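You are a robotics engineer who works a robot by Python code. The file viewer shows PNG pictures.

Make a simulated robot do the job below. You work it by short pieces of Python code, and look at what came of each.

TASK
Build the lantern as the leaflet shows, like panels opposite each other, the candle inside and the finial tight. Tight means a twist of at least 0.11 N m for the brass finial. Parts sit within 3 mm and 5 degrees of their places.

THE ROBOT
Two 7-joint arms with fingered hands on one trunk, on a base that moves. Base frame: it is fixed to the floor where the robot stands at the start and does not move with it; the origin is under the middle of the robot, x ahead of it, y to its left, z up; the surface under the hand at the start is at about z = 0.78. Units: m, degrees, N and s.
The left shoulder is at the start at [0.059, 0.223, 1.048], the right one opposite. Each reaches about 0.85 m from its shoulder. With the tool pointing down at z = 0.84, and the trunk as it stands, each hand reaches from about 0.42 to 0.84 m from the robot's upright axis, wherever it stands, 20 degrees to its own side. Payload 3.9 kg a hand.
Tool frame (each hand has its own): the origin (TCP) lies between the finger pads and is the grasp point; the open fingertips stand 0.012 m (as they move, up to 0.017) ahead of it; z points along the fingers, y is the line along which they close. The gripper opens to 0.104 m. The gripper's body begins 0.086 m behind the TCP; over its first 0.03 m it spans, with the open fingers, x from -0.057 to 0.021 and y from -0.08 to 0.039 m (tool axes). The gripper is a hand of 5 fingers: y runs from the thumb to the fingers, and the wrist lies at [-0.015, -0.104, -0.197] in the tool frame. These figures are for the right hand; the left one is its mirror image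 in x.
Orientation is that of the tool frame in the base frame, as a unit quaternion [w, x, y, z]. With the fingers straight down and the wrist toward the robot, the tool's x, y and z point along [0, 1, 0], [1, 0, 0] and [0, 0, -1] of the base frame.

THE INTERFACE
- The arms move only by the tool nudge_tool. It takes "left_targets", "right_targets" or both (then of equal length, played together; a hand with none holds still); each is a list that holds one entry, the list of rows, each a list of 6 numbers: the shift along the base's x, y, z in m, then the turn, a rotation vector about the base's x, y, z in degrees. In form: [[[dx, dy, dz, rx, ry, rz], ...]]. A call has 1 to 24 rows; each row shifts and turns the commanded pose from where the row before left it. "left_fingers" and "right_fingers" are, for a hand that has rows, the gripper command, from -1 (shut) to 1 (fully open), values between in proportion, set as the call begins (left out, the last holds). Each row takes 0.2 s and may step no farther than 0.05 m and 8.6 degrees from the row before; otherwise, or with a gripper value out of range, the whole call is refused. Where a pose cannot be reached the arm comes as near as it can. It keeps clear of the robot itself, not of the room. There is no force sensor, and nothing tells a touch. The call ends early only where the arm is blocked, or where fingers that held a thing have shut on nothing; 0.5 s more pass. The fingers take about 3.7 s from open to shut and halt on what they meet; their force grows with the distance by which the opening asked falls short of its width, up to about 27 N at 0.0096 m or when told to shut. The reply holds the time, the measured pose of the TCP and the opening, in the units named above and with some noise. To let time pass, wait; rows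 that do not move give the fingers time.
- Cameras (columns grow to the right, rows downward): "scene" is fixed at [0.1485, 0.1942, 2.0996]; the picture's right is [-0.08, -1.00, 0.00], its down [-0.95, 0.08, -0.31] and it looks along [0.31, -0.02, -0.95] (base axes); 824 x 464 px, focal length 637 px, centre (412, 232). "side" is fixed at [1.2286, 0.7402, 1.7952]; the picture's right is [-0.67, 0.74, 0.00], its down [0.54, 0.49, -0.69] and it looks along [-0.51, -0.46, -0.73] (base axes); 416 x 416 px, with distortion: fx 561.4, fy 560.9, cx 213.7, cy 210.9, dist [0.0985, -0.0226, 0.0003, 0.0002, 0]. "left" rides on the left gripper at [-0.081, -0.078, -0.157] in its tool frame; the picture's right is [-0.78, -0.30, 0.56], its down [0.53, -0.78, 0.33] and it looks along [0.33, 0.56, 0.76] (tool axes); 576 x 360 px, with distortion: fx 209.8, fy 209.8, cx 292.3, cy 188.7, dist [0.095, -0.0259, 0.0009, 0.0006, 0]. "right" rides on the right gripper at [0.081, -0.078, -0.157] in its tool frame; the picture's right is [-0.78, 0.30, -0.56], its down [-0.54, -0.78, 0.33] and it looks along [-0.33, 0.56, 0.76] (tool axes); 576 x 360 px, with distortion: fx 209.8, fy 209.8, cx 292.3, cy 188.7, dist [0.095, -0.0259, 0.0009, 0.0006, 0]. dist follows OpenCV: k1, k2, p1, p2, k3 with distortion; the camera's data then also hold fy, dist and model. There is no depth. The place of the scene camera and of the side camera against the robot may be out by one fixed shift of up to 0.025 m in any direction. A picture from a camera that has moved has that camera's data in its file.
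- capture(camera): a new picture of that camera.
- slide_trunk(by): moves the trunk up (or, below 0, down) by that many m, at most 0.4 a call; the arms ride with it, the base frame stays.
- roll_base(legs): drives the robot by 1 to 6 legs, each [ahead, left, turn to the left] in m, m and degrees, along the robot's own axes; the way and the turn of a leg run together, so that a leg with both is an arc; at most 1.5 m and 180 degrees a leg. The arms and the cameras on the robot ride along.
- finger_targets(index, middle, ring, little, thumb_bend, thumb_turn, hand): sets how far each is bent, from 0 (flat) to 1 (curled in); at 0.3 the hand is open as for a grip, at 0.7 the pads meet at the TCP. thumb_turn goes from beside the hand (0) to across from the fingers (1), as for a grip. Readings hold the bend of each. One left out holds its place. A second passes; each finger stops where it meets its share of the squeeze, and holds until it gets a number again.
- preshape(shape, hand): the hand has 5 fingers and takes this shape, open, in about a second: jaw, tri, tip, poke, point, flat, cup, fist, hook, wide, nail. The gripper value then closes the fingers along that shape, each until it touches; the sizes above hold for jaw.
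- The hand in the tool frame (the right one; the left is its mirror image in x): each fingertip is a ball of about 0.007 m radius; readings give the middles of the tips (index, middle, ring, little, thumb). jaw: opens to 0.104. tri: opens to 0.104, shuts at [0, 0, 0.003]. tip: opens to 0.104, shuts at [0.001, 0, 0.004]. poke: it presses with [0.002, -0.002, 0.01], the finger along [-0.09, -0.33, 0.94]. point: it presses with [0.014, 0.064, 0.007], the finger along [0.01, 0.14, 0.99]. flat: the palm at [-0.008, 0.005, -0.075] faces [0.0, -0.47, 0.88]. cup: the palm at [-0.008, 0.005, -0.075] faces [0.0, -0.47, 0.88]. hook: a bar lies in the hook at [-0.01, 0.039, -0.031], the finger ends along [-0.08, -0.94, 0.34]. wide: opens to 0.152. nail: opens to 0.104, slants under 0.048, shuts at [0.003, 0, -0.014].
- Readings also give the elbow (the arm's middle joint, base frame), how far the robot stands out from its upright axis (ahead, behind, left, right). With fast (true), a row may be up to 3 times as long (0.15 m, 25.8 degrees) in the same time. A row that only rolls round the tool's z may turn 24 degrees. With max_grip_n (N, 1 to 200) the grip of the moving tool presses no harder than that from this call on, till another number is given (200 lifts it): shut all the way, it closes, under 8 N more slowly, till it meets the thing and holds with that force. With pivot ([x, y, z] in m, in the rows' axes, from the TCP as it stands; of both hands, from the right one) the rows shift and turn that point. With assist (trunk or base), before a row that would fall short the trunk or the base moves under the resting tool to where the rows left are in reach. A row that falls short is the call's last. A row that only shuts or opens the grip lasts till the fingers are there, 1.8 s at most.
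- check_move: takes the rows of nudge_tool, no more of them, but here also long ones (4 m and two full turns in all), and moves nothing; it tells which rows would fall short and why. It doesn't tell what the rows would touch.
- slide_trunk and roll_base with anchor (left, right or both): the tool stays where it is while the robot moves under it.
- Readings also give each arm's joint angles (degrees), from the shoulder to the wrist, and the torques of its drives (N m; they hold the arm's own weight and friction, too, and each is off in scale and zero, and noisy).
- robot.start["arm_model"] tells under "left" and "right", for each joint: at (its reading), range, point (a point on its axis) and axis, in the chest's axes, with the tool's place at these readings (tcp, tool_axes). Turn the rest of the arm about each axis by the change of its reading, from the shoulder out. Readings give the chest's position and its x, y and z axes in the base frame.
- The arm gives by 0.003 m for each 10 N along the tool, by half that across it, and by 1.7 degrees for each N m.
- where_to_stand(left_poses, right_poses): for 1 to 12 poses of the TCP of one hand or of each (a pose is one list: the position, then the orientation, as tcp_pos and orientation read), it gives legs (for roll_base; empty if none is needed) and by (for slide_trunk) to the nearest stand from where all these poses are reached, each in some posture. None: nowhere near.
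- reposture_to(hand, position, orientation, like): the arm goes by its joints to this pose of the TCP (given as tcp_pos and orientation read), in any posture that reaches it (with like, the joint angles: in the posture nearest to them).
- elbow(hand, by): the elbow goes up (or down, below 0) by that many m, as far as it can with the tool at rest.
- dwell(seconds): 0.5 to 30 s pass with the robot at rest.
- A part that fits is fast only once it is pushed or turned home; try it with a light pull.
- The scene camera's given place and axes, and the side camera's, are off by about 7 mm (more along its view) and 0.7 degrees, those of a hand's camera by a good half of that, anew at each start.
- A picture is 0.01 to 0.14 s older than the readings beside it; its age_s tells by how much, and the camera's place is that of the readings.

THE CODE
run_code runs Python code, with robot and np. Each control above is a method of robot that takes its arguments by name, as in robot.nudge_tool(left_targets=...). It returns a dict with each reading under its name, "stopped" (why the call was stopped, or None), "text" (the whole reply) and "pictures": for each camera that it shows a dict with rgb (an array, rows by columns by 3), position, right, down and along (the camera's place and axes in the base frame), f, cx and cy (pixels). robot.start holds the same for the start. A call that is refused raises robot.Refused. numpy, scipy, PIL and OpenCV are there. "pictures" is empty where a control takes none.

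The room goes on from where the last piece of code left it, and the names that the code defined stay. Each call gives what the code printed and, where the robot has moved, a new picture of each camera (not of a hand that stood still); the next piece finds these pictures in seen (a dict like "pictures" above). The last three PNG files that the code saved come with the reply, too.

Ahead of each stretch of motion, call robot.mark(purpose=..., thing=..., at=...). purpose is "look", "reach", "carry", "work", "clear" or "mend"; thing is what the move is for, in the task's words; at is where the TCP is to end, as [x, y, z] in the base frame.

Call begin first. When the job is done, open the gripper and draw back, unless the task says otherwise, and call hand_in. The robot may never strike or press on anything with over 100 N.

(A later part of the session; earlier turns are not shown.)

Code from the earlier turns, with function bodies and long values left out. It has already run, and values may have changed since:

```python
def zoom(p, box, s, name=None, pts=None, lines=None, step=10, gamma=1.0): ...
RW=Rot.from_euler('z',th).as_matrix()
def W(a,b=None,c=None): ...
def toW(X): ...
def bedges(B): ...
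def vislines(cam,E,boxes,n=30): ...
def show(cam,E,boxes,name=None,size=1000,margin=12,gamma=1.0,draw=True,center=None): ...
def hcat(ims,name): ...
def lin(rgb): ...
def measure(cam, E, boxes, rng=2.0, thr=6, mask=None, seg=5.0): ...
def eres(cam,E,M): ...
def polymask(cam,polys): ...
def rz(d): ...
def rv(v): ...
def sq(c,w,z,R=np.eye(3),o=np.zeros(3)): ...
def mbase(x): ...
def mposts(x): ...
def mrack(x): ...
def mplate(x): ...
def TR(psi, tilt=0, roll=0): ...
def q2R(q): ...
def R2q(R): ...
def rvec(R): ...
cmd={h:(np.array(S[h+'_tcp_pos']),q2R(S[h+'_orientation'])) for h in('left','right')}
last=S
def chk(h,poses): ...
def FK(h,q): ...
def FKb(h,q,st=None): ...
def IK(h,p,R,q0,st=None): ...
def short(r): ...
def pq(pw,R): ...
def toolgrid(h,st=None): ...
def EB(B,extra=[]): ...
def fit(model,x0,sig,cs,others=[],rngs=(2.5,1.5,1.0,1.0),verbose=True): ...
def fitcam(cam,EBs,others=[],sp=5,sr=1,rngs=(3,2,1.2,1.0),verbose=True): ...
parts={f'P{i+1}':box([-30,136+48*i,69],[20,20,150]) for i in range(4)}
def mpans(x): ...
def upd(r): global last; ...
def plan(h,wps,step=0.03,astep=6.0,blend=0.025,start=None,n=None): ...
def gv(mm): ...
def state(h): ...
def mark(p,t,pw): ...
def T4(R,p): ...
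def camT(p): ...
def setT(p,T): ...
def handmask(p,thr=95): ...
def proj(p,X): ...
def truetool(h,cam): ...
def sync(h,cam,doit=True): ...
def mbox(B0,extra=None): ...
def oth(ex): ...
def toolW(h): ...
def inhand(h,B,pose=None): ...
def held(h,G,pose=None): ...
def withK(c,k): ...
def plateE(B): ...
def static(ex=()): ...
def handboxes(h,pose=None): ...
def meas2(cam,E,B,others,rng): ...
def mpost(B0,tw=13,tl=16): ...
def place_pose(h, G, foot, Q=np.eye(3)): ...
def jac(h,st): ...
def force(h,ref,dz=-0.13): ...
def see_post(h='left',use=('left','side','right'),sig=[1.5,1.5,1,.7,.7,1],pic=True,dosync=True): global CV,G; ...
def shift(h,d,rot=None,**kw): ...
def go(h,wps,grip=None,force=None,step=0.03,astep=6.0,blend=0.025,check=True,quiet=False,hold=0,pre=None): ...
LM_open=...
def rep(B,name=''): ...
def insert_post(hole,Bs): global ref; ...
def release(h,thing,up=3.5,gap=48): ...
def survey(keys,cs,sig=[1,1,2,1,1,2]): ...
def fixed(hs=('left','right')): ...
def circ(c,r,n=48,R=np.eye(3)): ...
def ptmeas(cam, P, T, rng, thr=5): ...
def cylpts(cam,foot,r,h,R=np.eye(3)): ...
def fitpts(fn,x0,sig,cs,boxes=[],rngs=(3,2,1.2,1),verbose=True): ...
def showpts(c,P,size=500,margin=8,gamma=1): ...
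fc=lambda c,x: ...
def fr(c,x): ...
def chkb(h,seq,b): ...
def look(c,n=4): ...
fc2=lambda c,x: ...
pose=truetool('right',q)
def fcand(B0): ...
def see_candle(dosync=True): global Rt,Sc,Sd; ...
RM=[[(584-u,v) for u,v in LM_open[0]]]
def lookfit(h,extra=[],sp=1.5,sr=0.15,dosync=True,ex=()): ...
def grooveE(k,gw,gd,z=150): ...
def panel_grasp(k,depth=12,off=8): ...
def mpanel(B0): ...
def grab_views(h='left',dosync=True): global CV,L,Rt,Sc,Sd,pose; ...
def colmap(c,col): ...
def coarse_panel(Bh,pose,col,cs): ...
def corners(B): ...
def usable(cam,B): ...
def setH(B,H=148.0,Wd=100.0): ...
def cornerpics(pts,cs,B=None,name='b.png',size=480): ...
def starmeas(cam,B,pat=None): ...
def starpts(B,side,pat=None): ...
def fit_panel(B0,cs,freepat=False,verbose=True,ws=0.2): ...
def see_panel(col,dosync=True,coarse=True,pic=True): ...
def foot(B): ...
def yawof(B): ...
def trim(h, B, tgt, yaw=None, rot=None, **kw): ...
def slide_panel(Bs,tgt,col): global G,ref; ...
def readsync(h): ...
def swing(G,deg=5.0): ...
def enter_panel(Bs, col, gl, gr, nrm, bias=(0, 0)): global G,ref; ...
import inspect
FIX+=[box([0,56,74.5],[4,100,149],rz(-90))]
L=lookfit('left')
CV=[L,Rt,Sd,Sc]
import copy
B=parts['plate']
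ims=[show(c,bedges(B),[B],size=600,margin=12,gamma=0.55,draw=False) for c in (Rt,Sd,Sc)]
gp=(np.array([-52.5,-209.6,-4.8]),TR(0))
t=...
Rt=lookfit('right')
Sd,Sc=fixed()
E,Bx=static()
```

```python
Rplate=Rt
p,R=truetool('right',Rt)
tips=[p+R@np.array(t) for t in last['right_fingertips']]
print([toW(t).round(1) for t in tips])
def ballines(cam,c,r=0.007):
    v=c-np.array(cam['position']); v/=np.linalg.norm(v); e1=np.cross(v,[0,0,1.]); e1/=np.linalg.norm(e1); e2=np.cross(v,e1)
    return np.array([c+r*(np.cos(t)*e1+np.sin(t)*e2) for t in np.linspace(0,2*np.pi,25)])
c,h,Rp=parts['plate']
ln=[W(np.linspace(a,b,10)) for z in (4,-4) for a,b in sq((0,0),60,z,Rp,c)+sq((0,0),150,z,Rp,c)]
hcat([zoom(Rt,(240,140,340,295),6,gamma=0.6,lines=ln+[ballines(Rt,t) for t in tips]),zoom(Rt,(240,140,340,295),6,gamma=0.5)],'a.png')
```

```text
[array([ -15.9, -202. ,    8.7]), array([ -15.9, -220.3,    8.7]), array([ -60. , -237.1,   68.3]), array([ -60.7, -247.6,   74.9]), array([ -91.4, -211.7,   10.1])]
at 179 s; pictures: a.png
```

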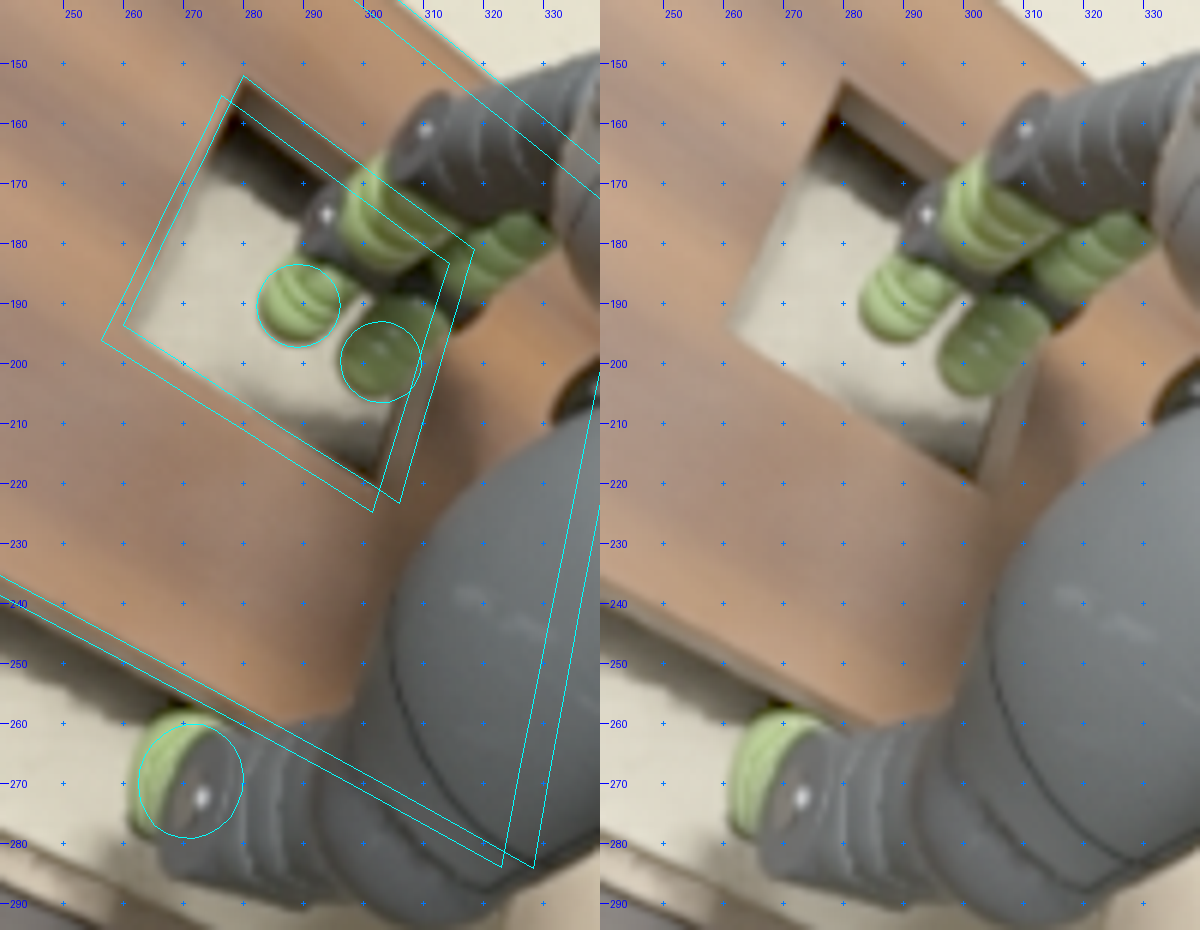

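```python
go('right',[(np.array([-52.2,-209.9,-4.6]),cmd['right'][1])],step=0.008)
Rt=lookfit('right')
p,R=truetool('right',Rt)
tips=[p+R@np.array(t) for t in last['right_fingertips']]
print([toW(t).round(1) for t in tips])
```

```text
right t 180.2 W [ -53.1 -207.7   -3.6] err [-0.9  2.2  1. ] [-0.25  0.4  -0.1 ] gap 0.0587 
  q [80.9, 55.8, -73.2, 119.4, -127.3, 72.2, -127.9] tau [14.14, 1.39, 5.71, 0.21, -0.37, -0.42, -0.14]
true [ -51.3 -208.4   -5.1] true-cmd [ 0.9  1.5 -0.5] [-0.19 -0.12 -0.07] true-read [ 1.8 -0.7 -1.5] [ 0.05 -0.51  0.04]
[array([ -14.2, -198.7,   -9.2]), array([ -14.2, -217. ,   -9.2]), array([ -58.4, -233.6,   50.4]), array([ -59.1, -244.1,   57. ]), array([ -89.7, -208.4,   -8. ])]
at 180 s; pictures: scene, right, side
```

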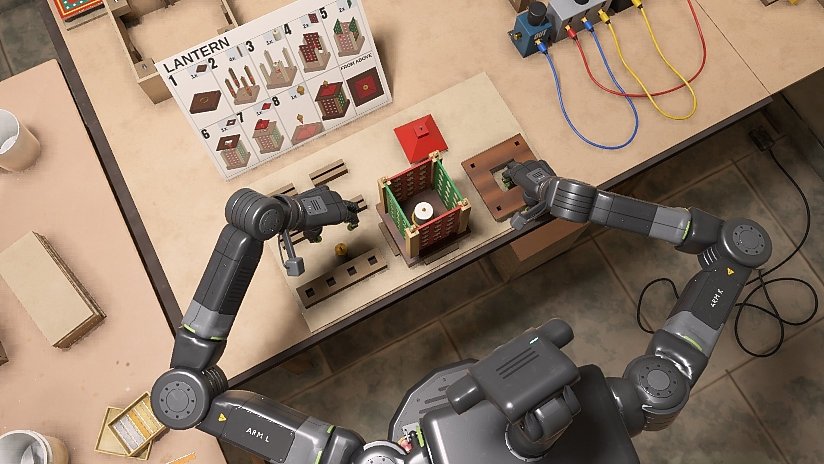

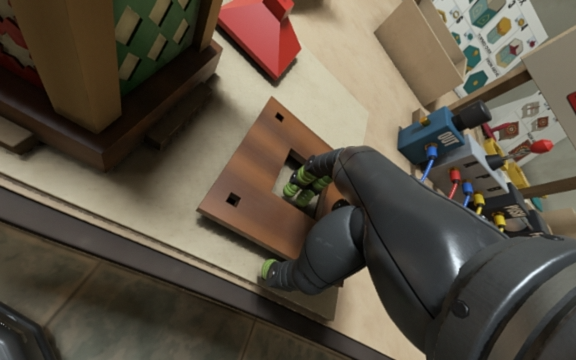

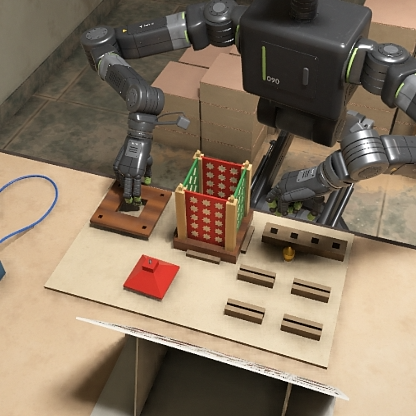

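```python
ref0=dict(last)
go('right',[],pre=[(-0.6,-1.5,0)],grip=-1,force=11,hold=3)
Rt=lookfit('right',ex=('plate',),sr=0.08); Sd,Sc=fixed()
PEX=[(a-parts['plate'][0],b-parts['plate'][0]) for a,b in plateE((parts['plate'][0],parts['plate'][1],np.eye(3)))]
m=mbox(parts['plate'],PEX); x=fit(m,np.zeros(6),[2,2,2,2,2,2],[Rt,Sd,Sc],oth(['plate']))
Bp=m(x)[1][0]; rep(Bp,'plate')
p,R=truetool('right',Rt)
print([toW(p+R@np.array(t)).round(1) for t in last['right_fingertips']], last['right_fingertips'])
print(last['text'])
```

```text
right t 181.5 W [ -54.9 -208.8   -2.9] err [-3.1  1.1  2.2] [-0.05  0.51 -0.04] gap 0.0406 
  q [80.9, 56.1, -73.1, 119.5, -127.0, 72.1, -128.1] tau [13.38, 2.26, 5.72, 0.32, -0.53, -0.62, -0.03]
true [ -52.9 -210.1   -2.5] true-cmd [-1.  -0.2  2.6] [0.08 0.45 0.05] true-read [ 2.  -1.3  0.4] [ 0.13 -0.06  0.09]
fit [-0.95 -0.58 -0.83  0.13 -0.24  0.02] sd [0.09 0.05 0.16 0.14 0.09 0.06] n [80, 41, 43] rms [0.24, 0.15, 0.21]
plate foot [  -0.93 -210.27  -12.83] top [  -0.97 -210.28   -4.83] yaw -0.06 tilt [ 0.13 -0.24]
[array([ -25.6, -201.2,   -6.2]), array([ -25.5, -219.4,   -6.7]), array([ -59.9, -235.5,   55.8]), array([ -61.1, -246.5,   61. ]), array([ -81.4, -209.8,   -6.1])] [[0.0089, 0.0273, 0.0036], [-0.0093, 0.0274, 0.0041], [-0.0253, -0.0073, -0.0583], [-0.0363, -0.0086, -0.0635], [0.0004, -0.0285, 0.0038]]
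time_s: 181.5
left_tcp_pos: [0.5263, 0.3126, 0.9444]
left_orientation: [-0.001, 0.978, 0.21, -0.002]
left_finger_gap: 0.049
left_shape: tri
left_bend: [0.5, 0.51, 0.95, 0.96, 0.51, 1.0]
left_fingertips: [[-0.0093, 0.0314, 0.0035], [0.009, 0.0321, 0.004], [0.0247, -0.0069, -0.0553], [0.0357, -0.0076, -0.0625], [-0.0003, -0.0321, 0.0035]]
left_joint angles: [100.5, 56.2, -73.3, 96.3, 114.1, -77.0, -36.2]
left_joint torques: [12.97, -0.09, 6.42, -0.21, 0.5, 0.56, 0.02]
left_elbow: [0.2315, 0.5341, 1.0513]
right_tcp_pos: [0.6182, -0.0754, 0.816]
right_orientation: [-0.001, 0.542, 0.84, -0.003]
right_finger_gap: 0.0406
right_shape: tri
right_bend: [0.55, 0.55, 0.97, 0.98, 0.54, 1.0]
right_fingertips: [[0.0089, 0.0273, 0.0036], [-0.0093, 0.0274, 0.0041], [-0.0253, -0.0073, -0.0583], [-0.0363, -0.0086, -0.0635], [0.0004, -0.0285, 0.0038]]
right_joint angles: [80.9, 56.1, -73.1, 119.5, -127.0, 72.1, -128.1]
right_joint torques: [13.38, 2.26, 5.72, 0.32, -0.53, -0.62, -0.03]
right_elbow: [0.4186, -0.4136, 0.9853]
right joints allow a turn about the tool's z of: [320.0, -30.0]
trunk travel left (down, up): [-0.172, 0.22]
robot x, y, heading: [0.0812, 0.0132, 11.7]
stands out: [0.575, 0.425, 0.558, 0.555]
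chest position: [0.1012, 0.0117, 1.0521]
chest axes: [[0.964, 0.2016, -0.1736], [-0.2047, 0.9788, -0.0001], [0.1699, 0.0356, 0.9848]]
at 182 s; pictures: scene, right, side
```

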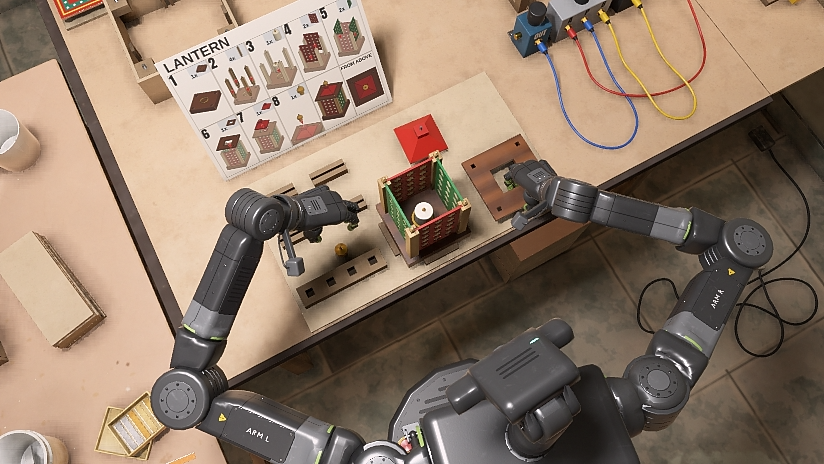

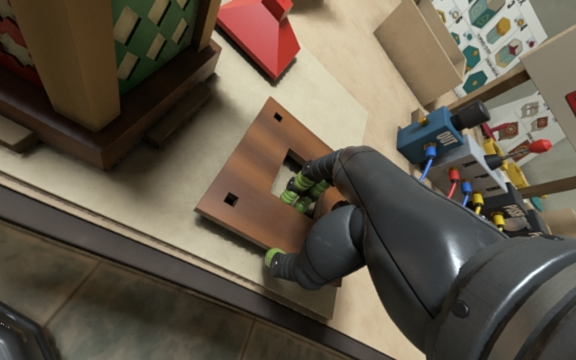

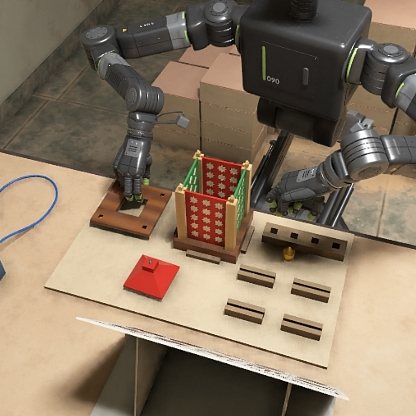

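```python
def plate_rel(cam,B0):
    m=mbox(B0,PEX); x=fit(m,np.zeros(6),[5,5,5,5,5,5],[cam],[],rngs=(3,2,1.2,1)); B=m(x)[1][0]
    p,R=truetool('right',cam)
    T=[B[2].T@(toW(p+R@np.array(t))-B[0]) for t in last['right_fingertips']]
    print('tips in plate frame',[np.round(T[i],1).tolist() for i in (0,1,4)], 'tcp',np.round(B[2].T@(toW(p)-B[0]),1),'rot',np.round(rvec(B[2]@(RW.T@R@(RW.T@TR(0)).T).T),2))
    return B
q=look('right'); B=plate_rel(q,Bp)
p,R=truetool('right',q)
tips=[p+R@np.array(t) for t in last['right_fingertips']]
c,h,Rp=B
ln=[W(np.linspace(a,b,10)) for z in (4,-4) for a,b in sq((0,0),60,z,Rp,c)+sq((0,0),150,z,Rp,c)]
hcat([zoom(q,(185,90,350,300),4,gamma=0.6,lines=ln+[ballines(q,t) for t in tips]),zoom(q,(185,90,350,300),4,gamma=0.5)],'a.png')
print(RM)
```

```text
fit [-1.2   0.95  1.09 -0.4   0.74 -0.19] sd [0.26 0.06 0.42 0.18 0.18 0.06] n [91] rms [0.28]
tips in plate frame [[-23.5, 9.0, 0.6], [-23.4, -9.2, 0.0], [-79.3, 0.2, 0.2]] tcp [-50.8  -0.1   4.1] rot [-0.17  0.15 -0.24]
[[(584, 230), (484, 226), (424, 180), (372, 143), (339, 146), (309, 157), (282, 190), (282, 204), (302, 214), (322, 205), (299, 250), (269, 250), (263, 270), (284, 288), (322, 296), (369, 270), (404, 340), (434, 360), (584, 360)]]
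at 182 s; pictures: a.png
```

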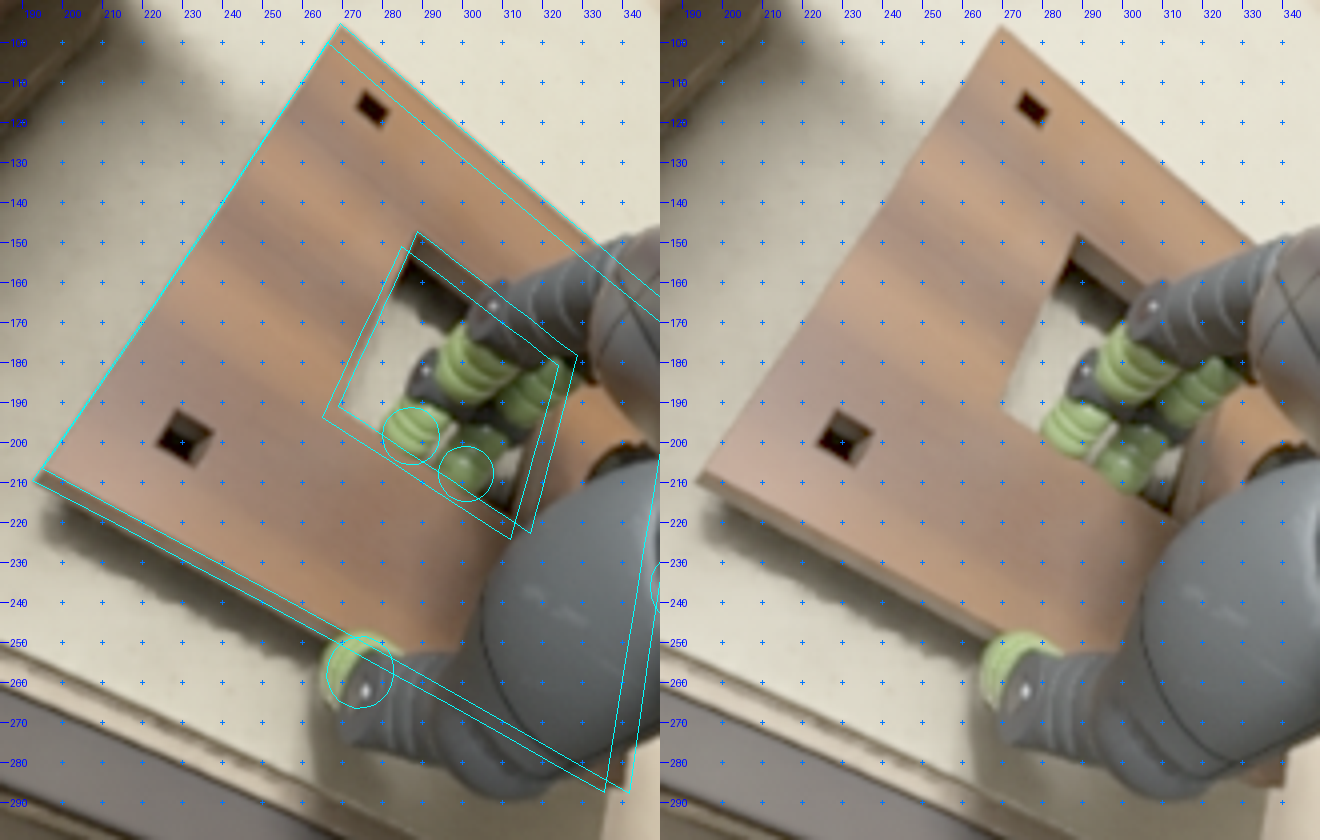

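```python
Bp0=parts.pop('plate')
Gp=inhand('right',B,truetool('right',q))
RM_open=RM
RM=[[(584, 230), (484, 226), (424, 180), (372, 143), (339, 144), (303, 160), (284,178),(276, 198), (302, 216), (316, 210),(330,190),(326,205), (302, 250), (270, 245), (261, 258), (280, 280), (322, 294), (369, 270), (404, 340), (434, 360), (584, 360)]]
mark('carry','top plate',(-51,0,158))
go('right',[],pre=[(0,0,3),(0,0,5),(0,0,7)])
q=look('right'); B=plate_rel(q,held('right',Gp,truetool('right',q))); Gp=inhand('right',B,truetool('right',q)); rep(B,'plate')
print(last['right_fingertips'])
```

```text
right t 182.7 W [ -54.5 -208.9   13.3] err [-1.6  1.2  0.8] [-0.04  0.12 -0.09] gap 0.0394 
  q [82.6, 55.9, -72.1, 119.6, -124.9, 73.8, -128.7] tau [14.77, 0.83, 5.97, -0.04, -0.61, -0.54, -0.08]
fit [ 0.14 -0.81 -1.8   1.19  0.81 -0.45] sd [0.24 0.05 0.41 0.2  0.18 0.06] n [84] rms [0.23]
tips in plate frame [[-24.4, 8.9, 0.4], [-24.3, -9.2, 2.1], [-79.5, 0.5, 0.9]] tcp [-51.1   0.5   5.1] rot [ 1.02  0.96 -0.69]
plate foot [  -1.71 -210.13    2.61] top [  -1.52 -210.28   10.61] yaw -0.69 tilt [1.04 1.37]
[[0.0082, 0.0267, 0.005], [-0.0099, 0.0266, 0.0037], [-0.025, -0.005, -0.0644], [-0.0364, -0.0053, -0.07], [0.0004, -0.0285, 0.0038]]
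at 183 s; pictures: scene, right, side
```

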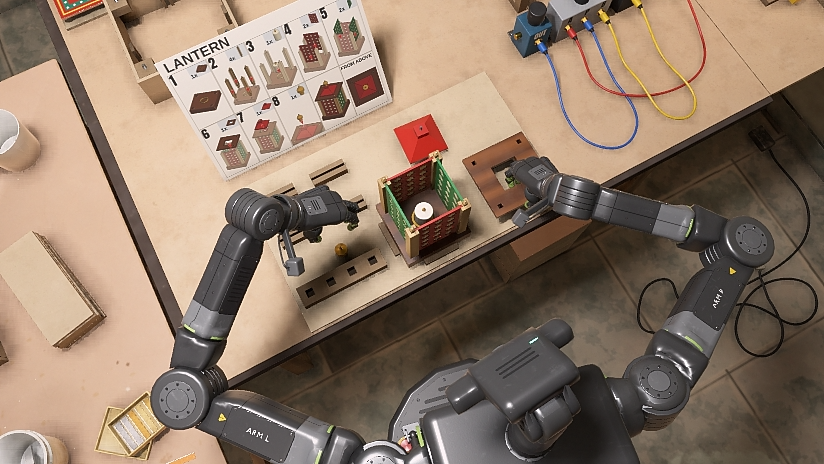

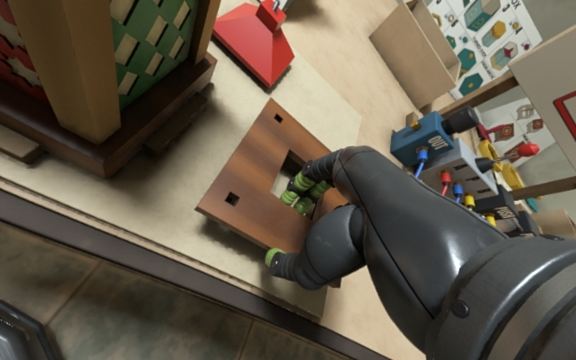

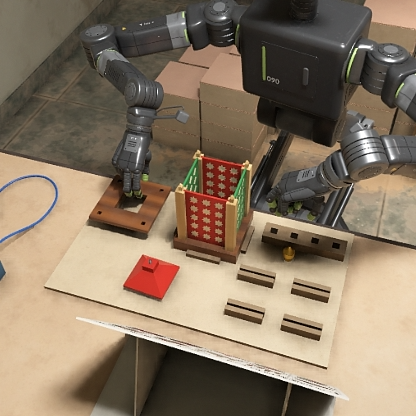

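```python
upd(robot.dwell(seconds=1.0))
q=look('right'); B=plate_rel(q,held('right',Gp,truetool('right',q))); Gp=inhand('right',B,truetool('right',q)); rep(B,'plate')
print(last['right_fingertips'],last['time_s'])
```

```text
fit [-0.04  0.03  0.06  0.08  0.03  0.02] sd [0.24 0.05 0.4  0.2  0.17 0.06] n [85] rms [0.23]
tips in plate frame [[-24.3, 8.9, 0.4], [-24.3, -9.2, 2.0], [-79.5, 0.5, 0.8]] tcp [-51.    0.5   5.1] rot [ 1.09  0.99 -0.67]
plate foot [  -1.68 -209.92    2.39] top [  -1.47 -210.07   10.38] yaw -0.66 tilt [1.05 1.5 ]
[[0.0082, 0.0267, 0.005], [-0.0099, 0.0266, 0.0037], [-0.025, -0.005, -0.0644], [-0.0364, -0.0053, -0.07], [0.0004, -0.0285, 0.0038]] 183.7
at 184 s; pictures: scene, side
```

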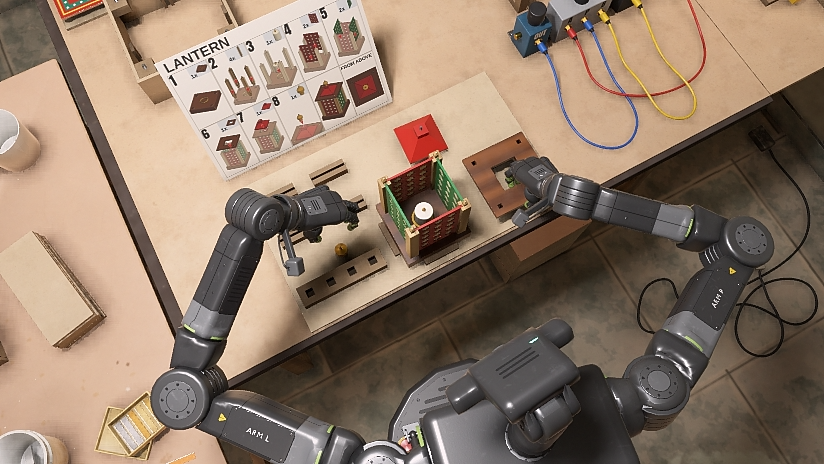

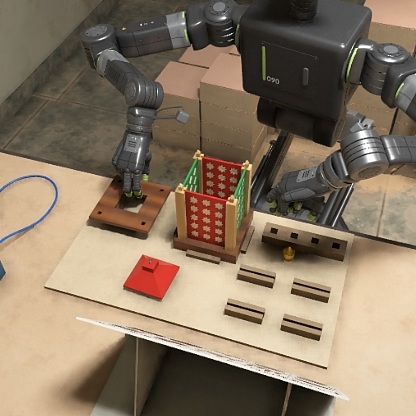

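```python
G=Gp
go('right',[place_pose('right',G,(0,-190,192)),place_pose('right',G,(0,-30,192)),place_pose('right',G,(0,0,178))],step=0.02,blend=0.03,pre=[(0,0,6),(0,0,12)])
def see_plate(dosync=True,pic=True,sig=[3,3,3,2,2,2]):
    global G
    Bh=grab_views('right',dosync); rep(Bh,'pred')
    B=plate_rel(Rt,Bh); rep(B,'Rcam')
    m=mbox(B,PEX); x=fit(m,np.zeros(6),sig,CV,oth([]),rngs=(2,1.2,1,1)); B=m(x)[1][0]; rep(B,'all')
    print('holes',[np.round(B[0]+B[2]@np.array([sa*56,sb*56,-4]),1).tolist() for sa in(1,-1) for sb in(1,-1)])
    G=inhand('right',B,pose)
    if pic:
        E=m(x)[0]; ims=[show(c,E+static()[0],[B]+oth([]),size=600,margin=15,gamma=0.7,center=np.array(E).reshape(-1,3)) for c in CV]
        hcat(ims[:2],'a.png'); hcat(ims[2:],'b.png')
    return B
Bs=see_plate()
```

```text
right t 188.9 W [-51.    0.  187.2] err [ 0.1 -0.5  0.1] [-0.19  0.03 -0.1 ] gap 0.0389 
  q [109.2, 18.5, -70.3, 109.9, -112.0, 100.4, -107.7] tau [17.08, 0.67, 6.11, -1.49, -0.72, -0.2, -0.05]
true [ 22.7 182.8 124.3] true-cmd [ 0.2 -0.4 -1.6] [ 0.01 -0.03 -0.03] true-read [ 0.1 -0.4 -1.7] [ 0.05 -0.02 -0.08]
true [-50.1   1.1 188.3] true-cmd [0.9 0.6 1.2] [-0.1   0.02 -0.06] true-read [0.8 1.1 1.1] [ 0.08 -0.01  0.04]
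pred foot [  0.89   0.52 179.21] top [  0.89   0.54 187.21] yaw -0.06 tilt [-0.1   0.02]
fit [ 0.43  0.5  -0.78 -0.87 -0.19  0.91] sd [0.22 0.08 0.3  0.19 0.14 0.1 ] n [86] rms [0.22]
tips in plate frame [[-24.3, 10.1, 3.2], [-24.8, -9.3, 2.7], [-79.9, 1.2, 1.8]] tcp [-51.4   0.7   6. ] rot [0.22 0.81 0.24]
Rcam foot [  1.33   0.96 178.43] top [  1.31   1.1  186.43] yaw 0.85 tilt [-0.97 -0.18]
fit [ 0.38 -0.11 -0.67 -0.09 -0.32 -0.02] sd [0.08 0.05 0.1  0.1  0.07 0.07] n [30, 87, 68, 56] rms [0.3, 0.25, 0.29, 0.37]
all foot [  1.73   0.84 177.76] top [  1.66   0.99 185.75] yaw 0.82 tilt [-1.06 -0.5 ]
holes [[56.9, 57.6, 177.2], [58.5, -54.3, 179.3], [-55.1, 56.0, 176.2], [-53.5, -55.9, 178.3]]
at 189 s; pictures: scene, right, side, a.png, b.png
```

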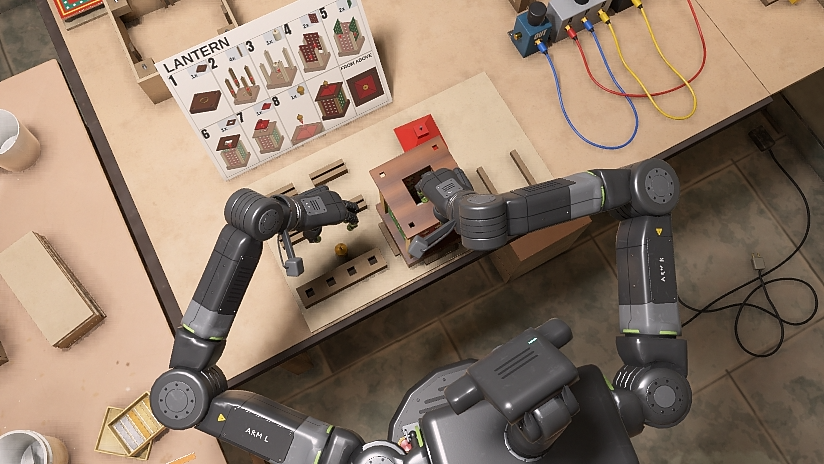

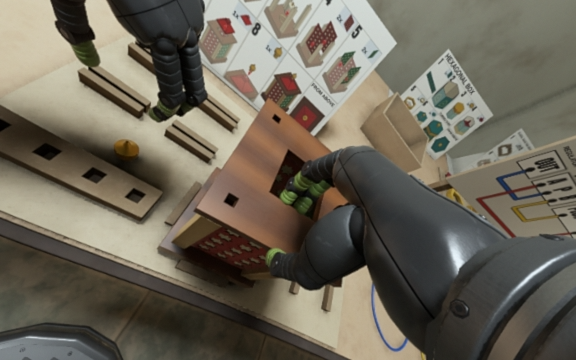

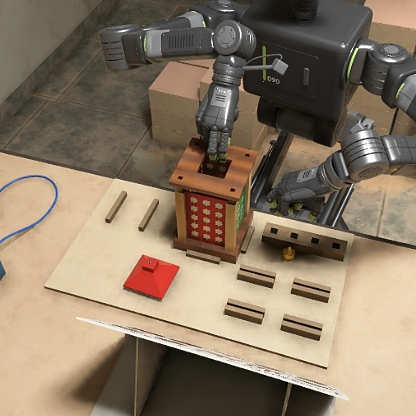

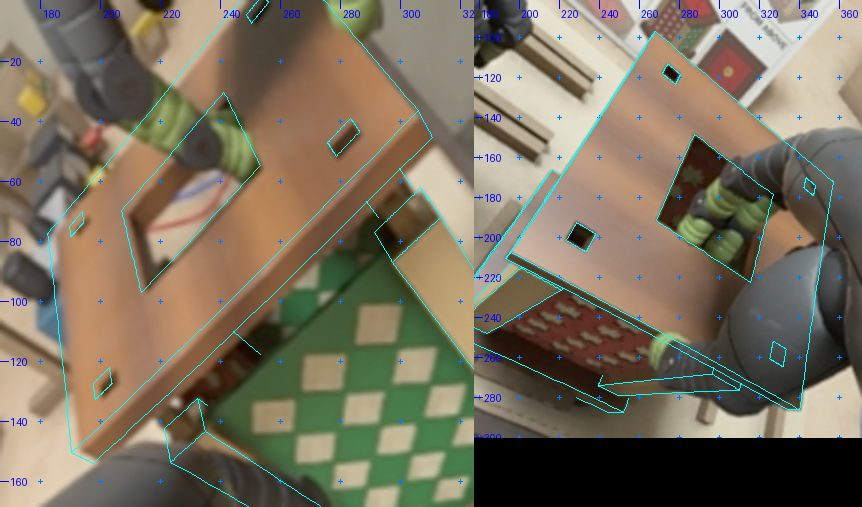

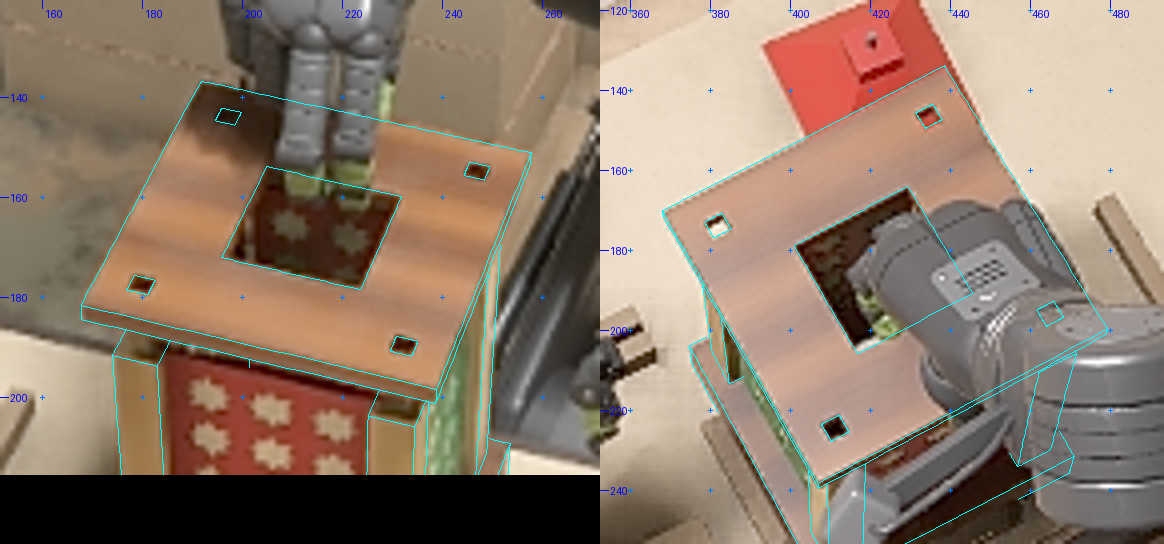

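```python
Rfin=Rt
ref=dict(last)
go('right',[place_pose('right',G,(-0.1,0.1,170)),place_pose('right',G,(-0.1,0.1,165.5))],step=0.005,blend=0.002)
force('right',ref,0)
Bs=see_plate()
```

```text
right t 189.9 W [-53.8   1.7 175.5] err [-1.9  0.9 -1. ] [-0.41 -0.15  0.11] gap 0.0394 
  q [107.9, 19.0, -70.9, 111.2, -112.7, 99.8, -106.1] tau [16.04, 0.08, 5.85, -1.92, -0.82, -0.41, -0.04]
  F on hand (W) [-1.6 -0.9  1.5] dtau [-1.04 -0.59 -0.26 -0.43 -0.1  -0.21  0.01]
true [ 22.7 182.9 124.2] true-cmd [ 0.2 -0.3 -1.7] [-0.   -0.   -0.01] true-read [ 0.1 -0.4 -1.8] [ 0.04  0.   -0.06]
true [-52.6   1.3 176.3] true-cmd [-0.8  0.5 -0.2] [-0.33 -0.17  0.31] true-read [ 1.2 -0.4  0.8] [ 0.09 -0.02  0.2 ]
pred foot [ -0.84   0.78 165.5 ] top [ -0.86   0.83 173.5 ] yaw 0.31 tilt [-0.33 -0.17]
fit [-0.42 -0.18  0.77  0.31  0.04 -0.5 ] sd [0.21 0.07 0.3  0.21 0.15 0.09] n [77] rms [0.23]
tips in plate frame [[-25.1, 9.6, 2.2], [-25.0, -8.1, 3.4], [-80.3, 0.8, 3.0]] tcp [-51.4   0.5   6.2] rot [ 0.44  0.52 -0.28]
Rcam foot [ -1.26   0.62 166.27] top [ -1.27   0.63 174.27] yaw -0.18 tilt [-0.02 -0.13]
fit [ 0.46 -0.1  -0.62 -1.05 -0.17  0.  ] sd [0.08 0.06 0.09 0.07 0.08 0.06] n [62, 76, 65, 55] rms [0.27, 0.33, 0.34, 0.41]
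all foot [ -0.79   0.45 165.65] top [ -0.83   0.6  173.65] yaw -0.18 tilt [-1.07 -0.3 ]
holes [[55.4, 56.3, 164.9], [55.0, -55.7, 167.0], [-56.6, 56.6, 164.3], [-57.0, -55.4, 166.4]]
at 190 s; pictures: scene, right, side, a.png, b.png
```

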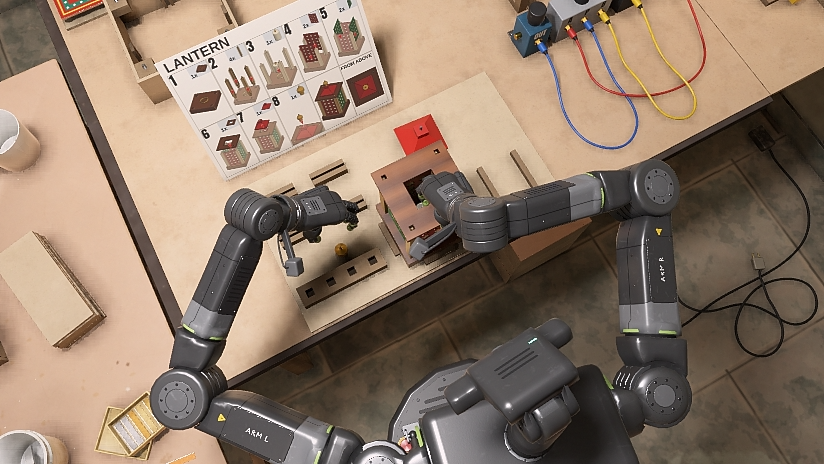

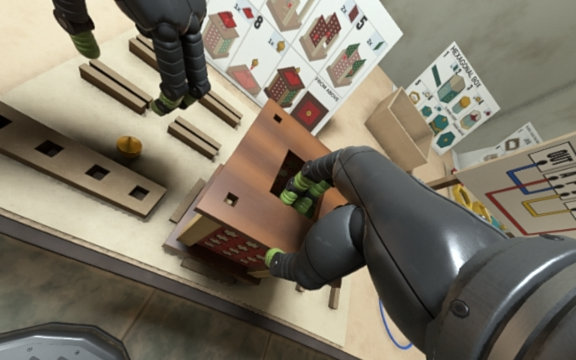

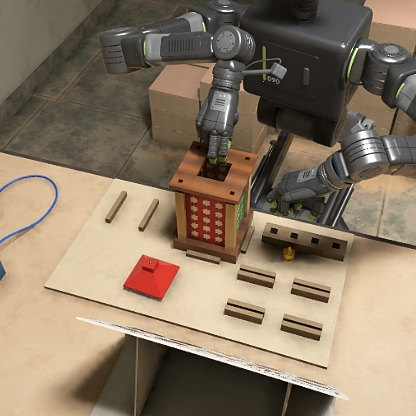

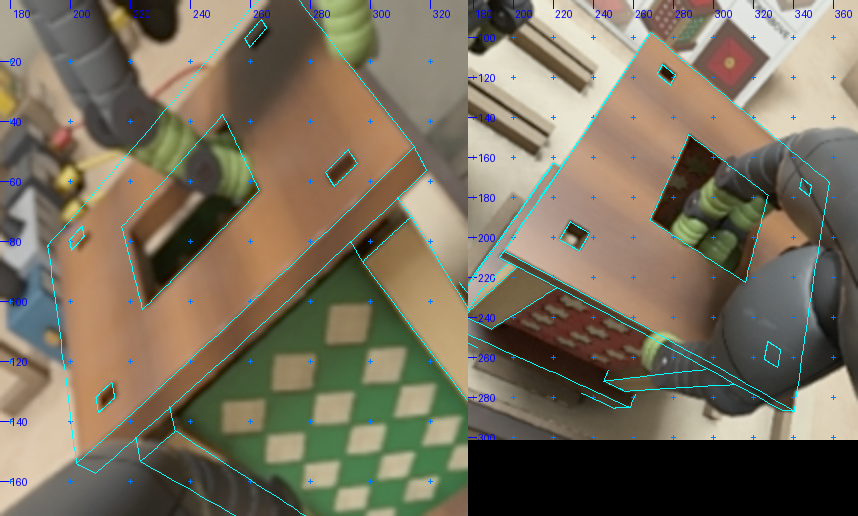

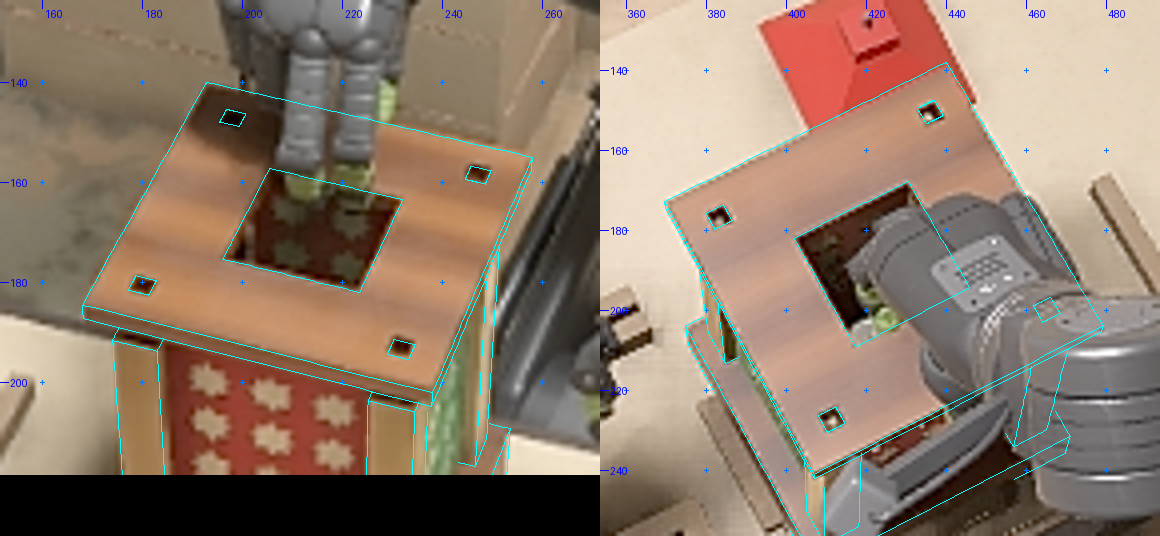

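```python
ref=dict(last)
go('right',[],pre=[(0.6,-0.4,-2),(0,0,-2.5),(0,0,-2.5),(0,0,-2),(0,0,-2)])
F=force('right',ref,0)
Bs=see_plate(dosync=False)
```

```text
right t 191.4 W [-52.2   1.1 165. ] err [-0.2  0.2 -0.3] [ 0.23 -0.05 -0.2 ] gap 0.0395 
  q [106.7, 19.5, -71.7, 112.1, -113.9, 98.9, -105.5] tau [15.53, -0.64, 5.53, -1.32, -0.8, -0.38, -0.04]
  F on hand (W) [-0.1 -0.   0.7] dtau [-0.51 -0.72 -0.32  0.6   0.02  0.03  0.  ]
true [ 22.7 183.1 124.7] true-cmd [ 0.2 -0.1 -1.2] [ 0.02 -0.02 -0.01] true-read [ 0.1 -0.1 -1.3] [ 0.06 -0.01 -0.06]
true [-51.8   1.3 165.3] true-cmd [ 0.2  0.4 -0. ] [ 0.36 -0.07  0.02] true-read [0.4 0.2 0.3] [ 0.13 -0.02  0.22]
pred foot [  0.04   0.56 154.66] top [ -0.01   0.66 162.66] yaw -0.16 tilt [-0.71 -0.37]
fit [-0.62  0.07  0.75  1.32  0.25  0.08] sd [0.17 0.06 0.25 0.24 0.13 0.08] n [82] rms [0.23]
tips in plate frame [[-24.9, 9.7, 2.0], [-24.9, -8.0, 3.3], [-80.2, 0.9, 2.8]] tcp [-51.2   0.6   6. ] rot [ 0.71  0.6  -0.19]
Rcam foot [ -0.59   0.72 155.41] top [ -0.61   0.63 163.41] yaw -0.09 tilt [ 0.61 -0.12]
fit [ 0.52 -0.19 -1.22 -0.17 -0.57 -0.06] sd [0.09 0.05 0.07 0.06 0.06 0.06] n [74, 83, 65, 54] rms [0.43, 0.32, 0.33, 0.36]
all foot [ -0.03   0.51 154.19] top [ -0.13   0.45 162.19] yaw -0.15 tilt [ 0.44 -0.69]
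holes [[56.1, 56.4, 155.3], [55.8, -55.6, 154.4], [-55.9, 56.7, 153.9], [-56.2, -55.3, 153.1]]
at 191 s; pictures: scene, right, side, a.png, b.png
```

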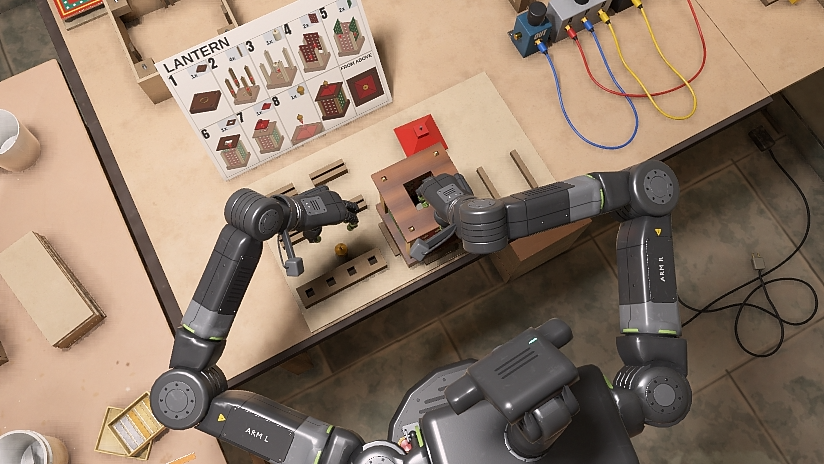

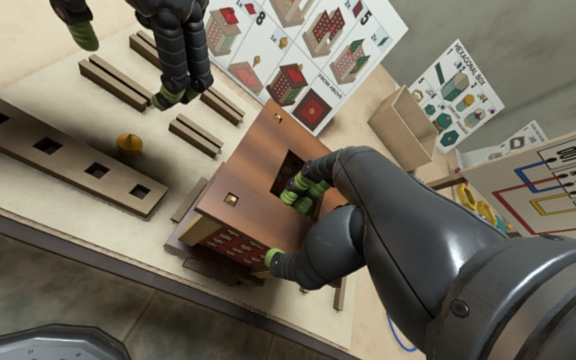

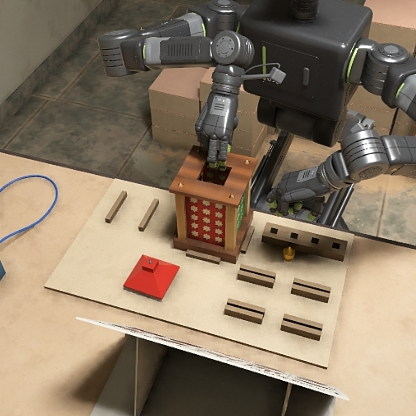

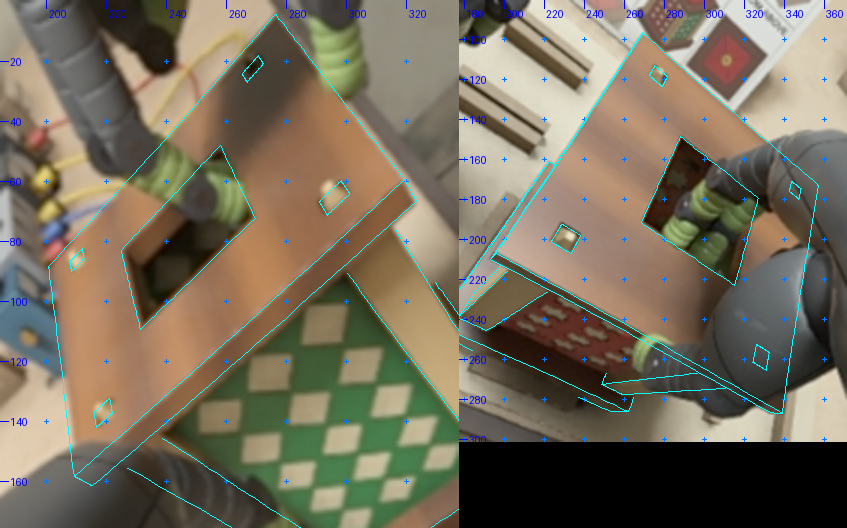

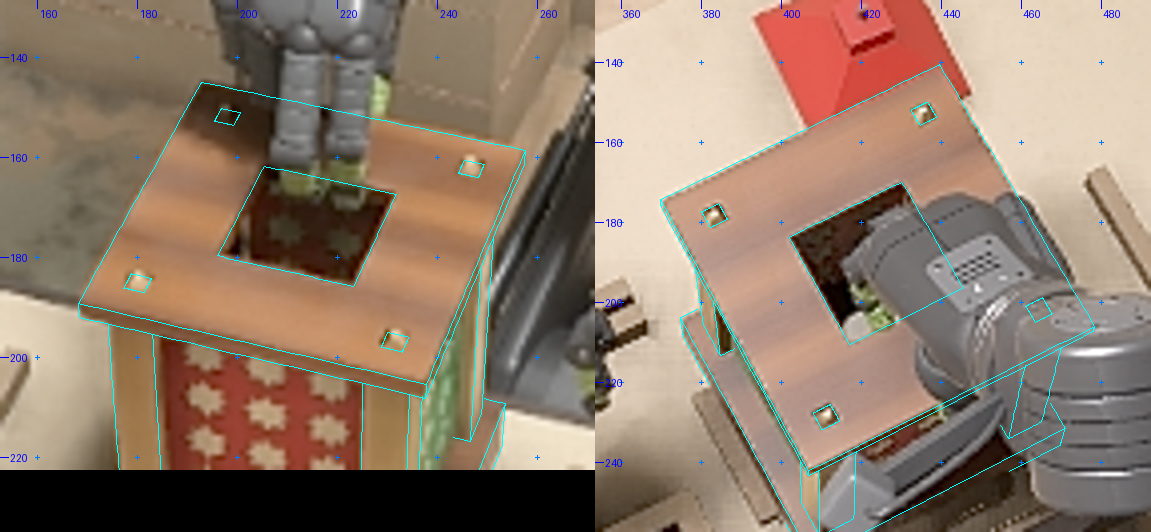

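```python
ref=dict(last)
p=toW(cmd['right'][0]); R=cmd['right'][1]
mark('work','top plate',p-[0,0,7])
go('right',[(p+[0,-0.3,-7.2],RW@rv([0,1.0,0])@RW.T@R)],step=0.002)
F=force('right',ref,0)
Bs=see_plate(dosync=False)
```

```text
right t 192.6 W [-53.6   0.8 160.3] err [-1.6  0.1  2.2] [ 0.11 -0.44 -0.11] gap 0.0396 
  q [106.4, 19.5, -71.9, 111.7, -113.6, 98.8, -105.8] tau [12.42, 0.26, 2.87, -1.31, 0.04, 0.13, -0.16]
  F on hand (W) [0.7 1.  7.5] dtau [-3.11  0.9  -2.66  0.01  0.84  0.51 -0.12]
true [ 23.  183.3 124.8] true-cmd [ 0.5  0.1 -1.1] [ 0.01  0.05 -0.06] true-read [ 0.6 -0.2 -1.2] [ 0.05  0.05 -0.11]
true [-52.3   1.3 161.9] true-cmd [-0.2  0.7  3.8] [ 0.14 -0.44 -0.06] true-read [1.3 0.6 1.7] [0.03 0.01 0.05]
pred foot [ -0.58   0.39 150.29] top [ -0.59   0.36 158.29] yaw -0.22 tilt [ 0.22 -0.06]
fit [-0.48  0.19  2.61 -0.39 -0.22  0.28] sd [0.17 0.07 0.27 0.2  0.13 0.07] n [81] rms [0.2]
tips in plate frame [[-24.9, 9.8, 1.1], [-24.9, -7.9, 2.1], [-80.2, 1.2, 2.5]] tcp [-51.2   0.8   5.3] rot [ 0.15 -0.19  0.02]
Rcam foot [ -1.04   0.55 152.9 ] top [ -1.08   0.57 160.9 ] yaw 0.05 tilt [-0.17 -0.28]
fit [ 0.18 -0.16 -0.92  0.21 -0.31 -0.09] sd [0.08 0.06 0.1  0.09 0.07 0.06] n [73, 81, 60, 54] rms [0.45, 0.28, 0.24, 0.32]
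all foot [ -0.85   0.4  151.99] top [ -0.93   0.4  159.99] yaw -0.04 tilt [ 0.04 -0.59]
holes [[55.2, 56.4, 152.6], [55.1, -55.6, 152.5], [-56.8, 56.4, 151.4], [-56.9, -55.6, 151.4]]
at 193 s; pictures: scene, right, side, a.png, b.png
```

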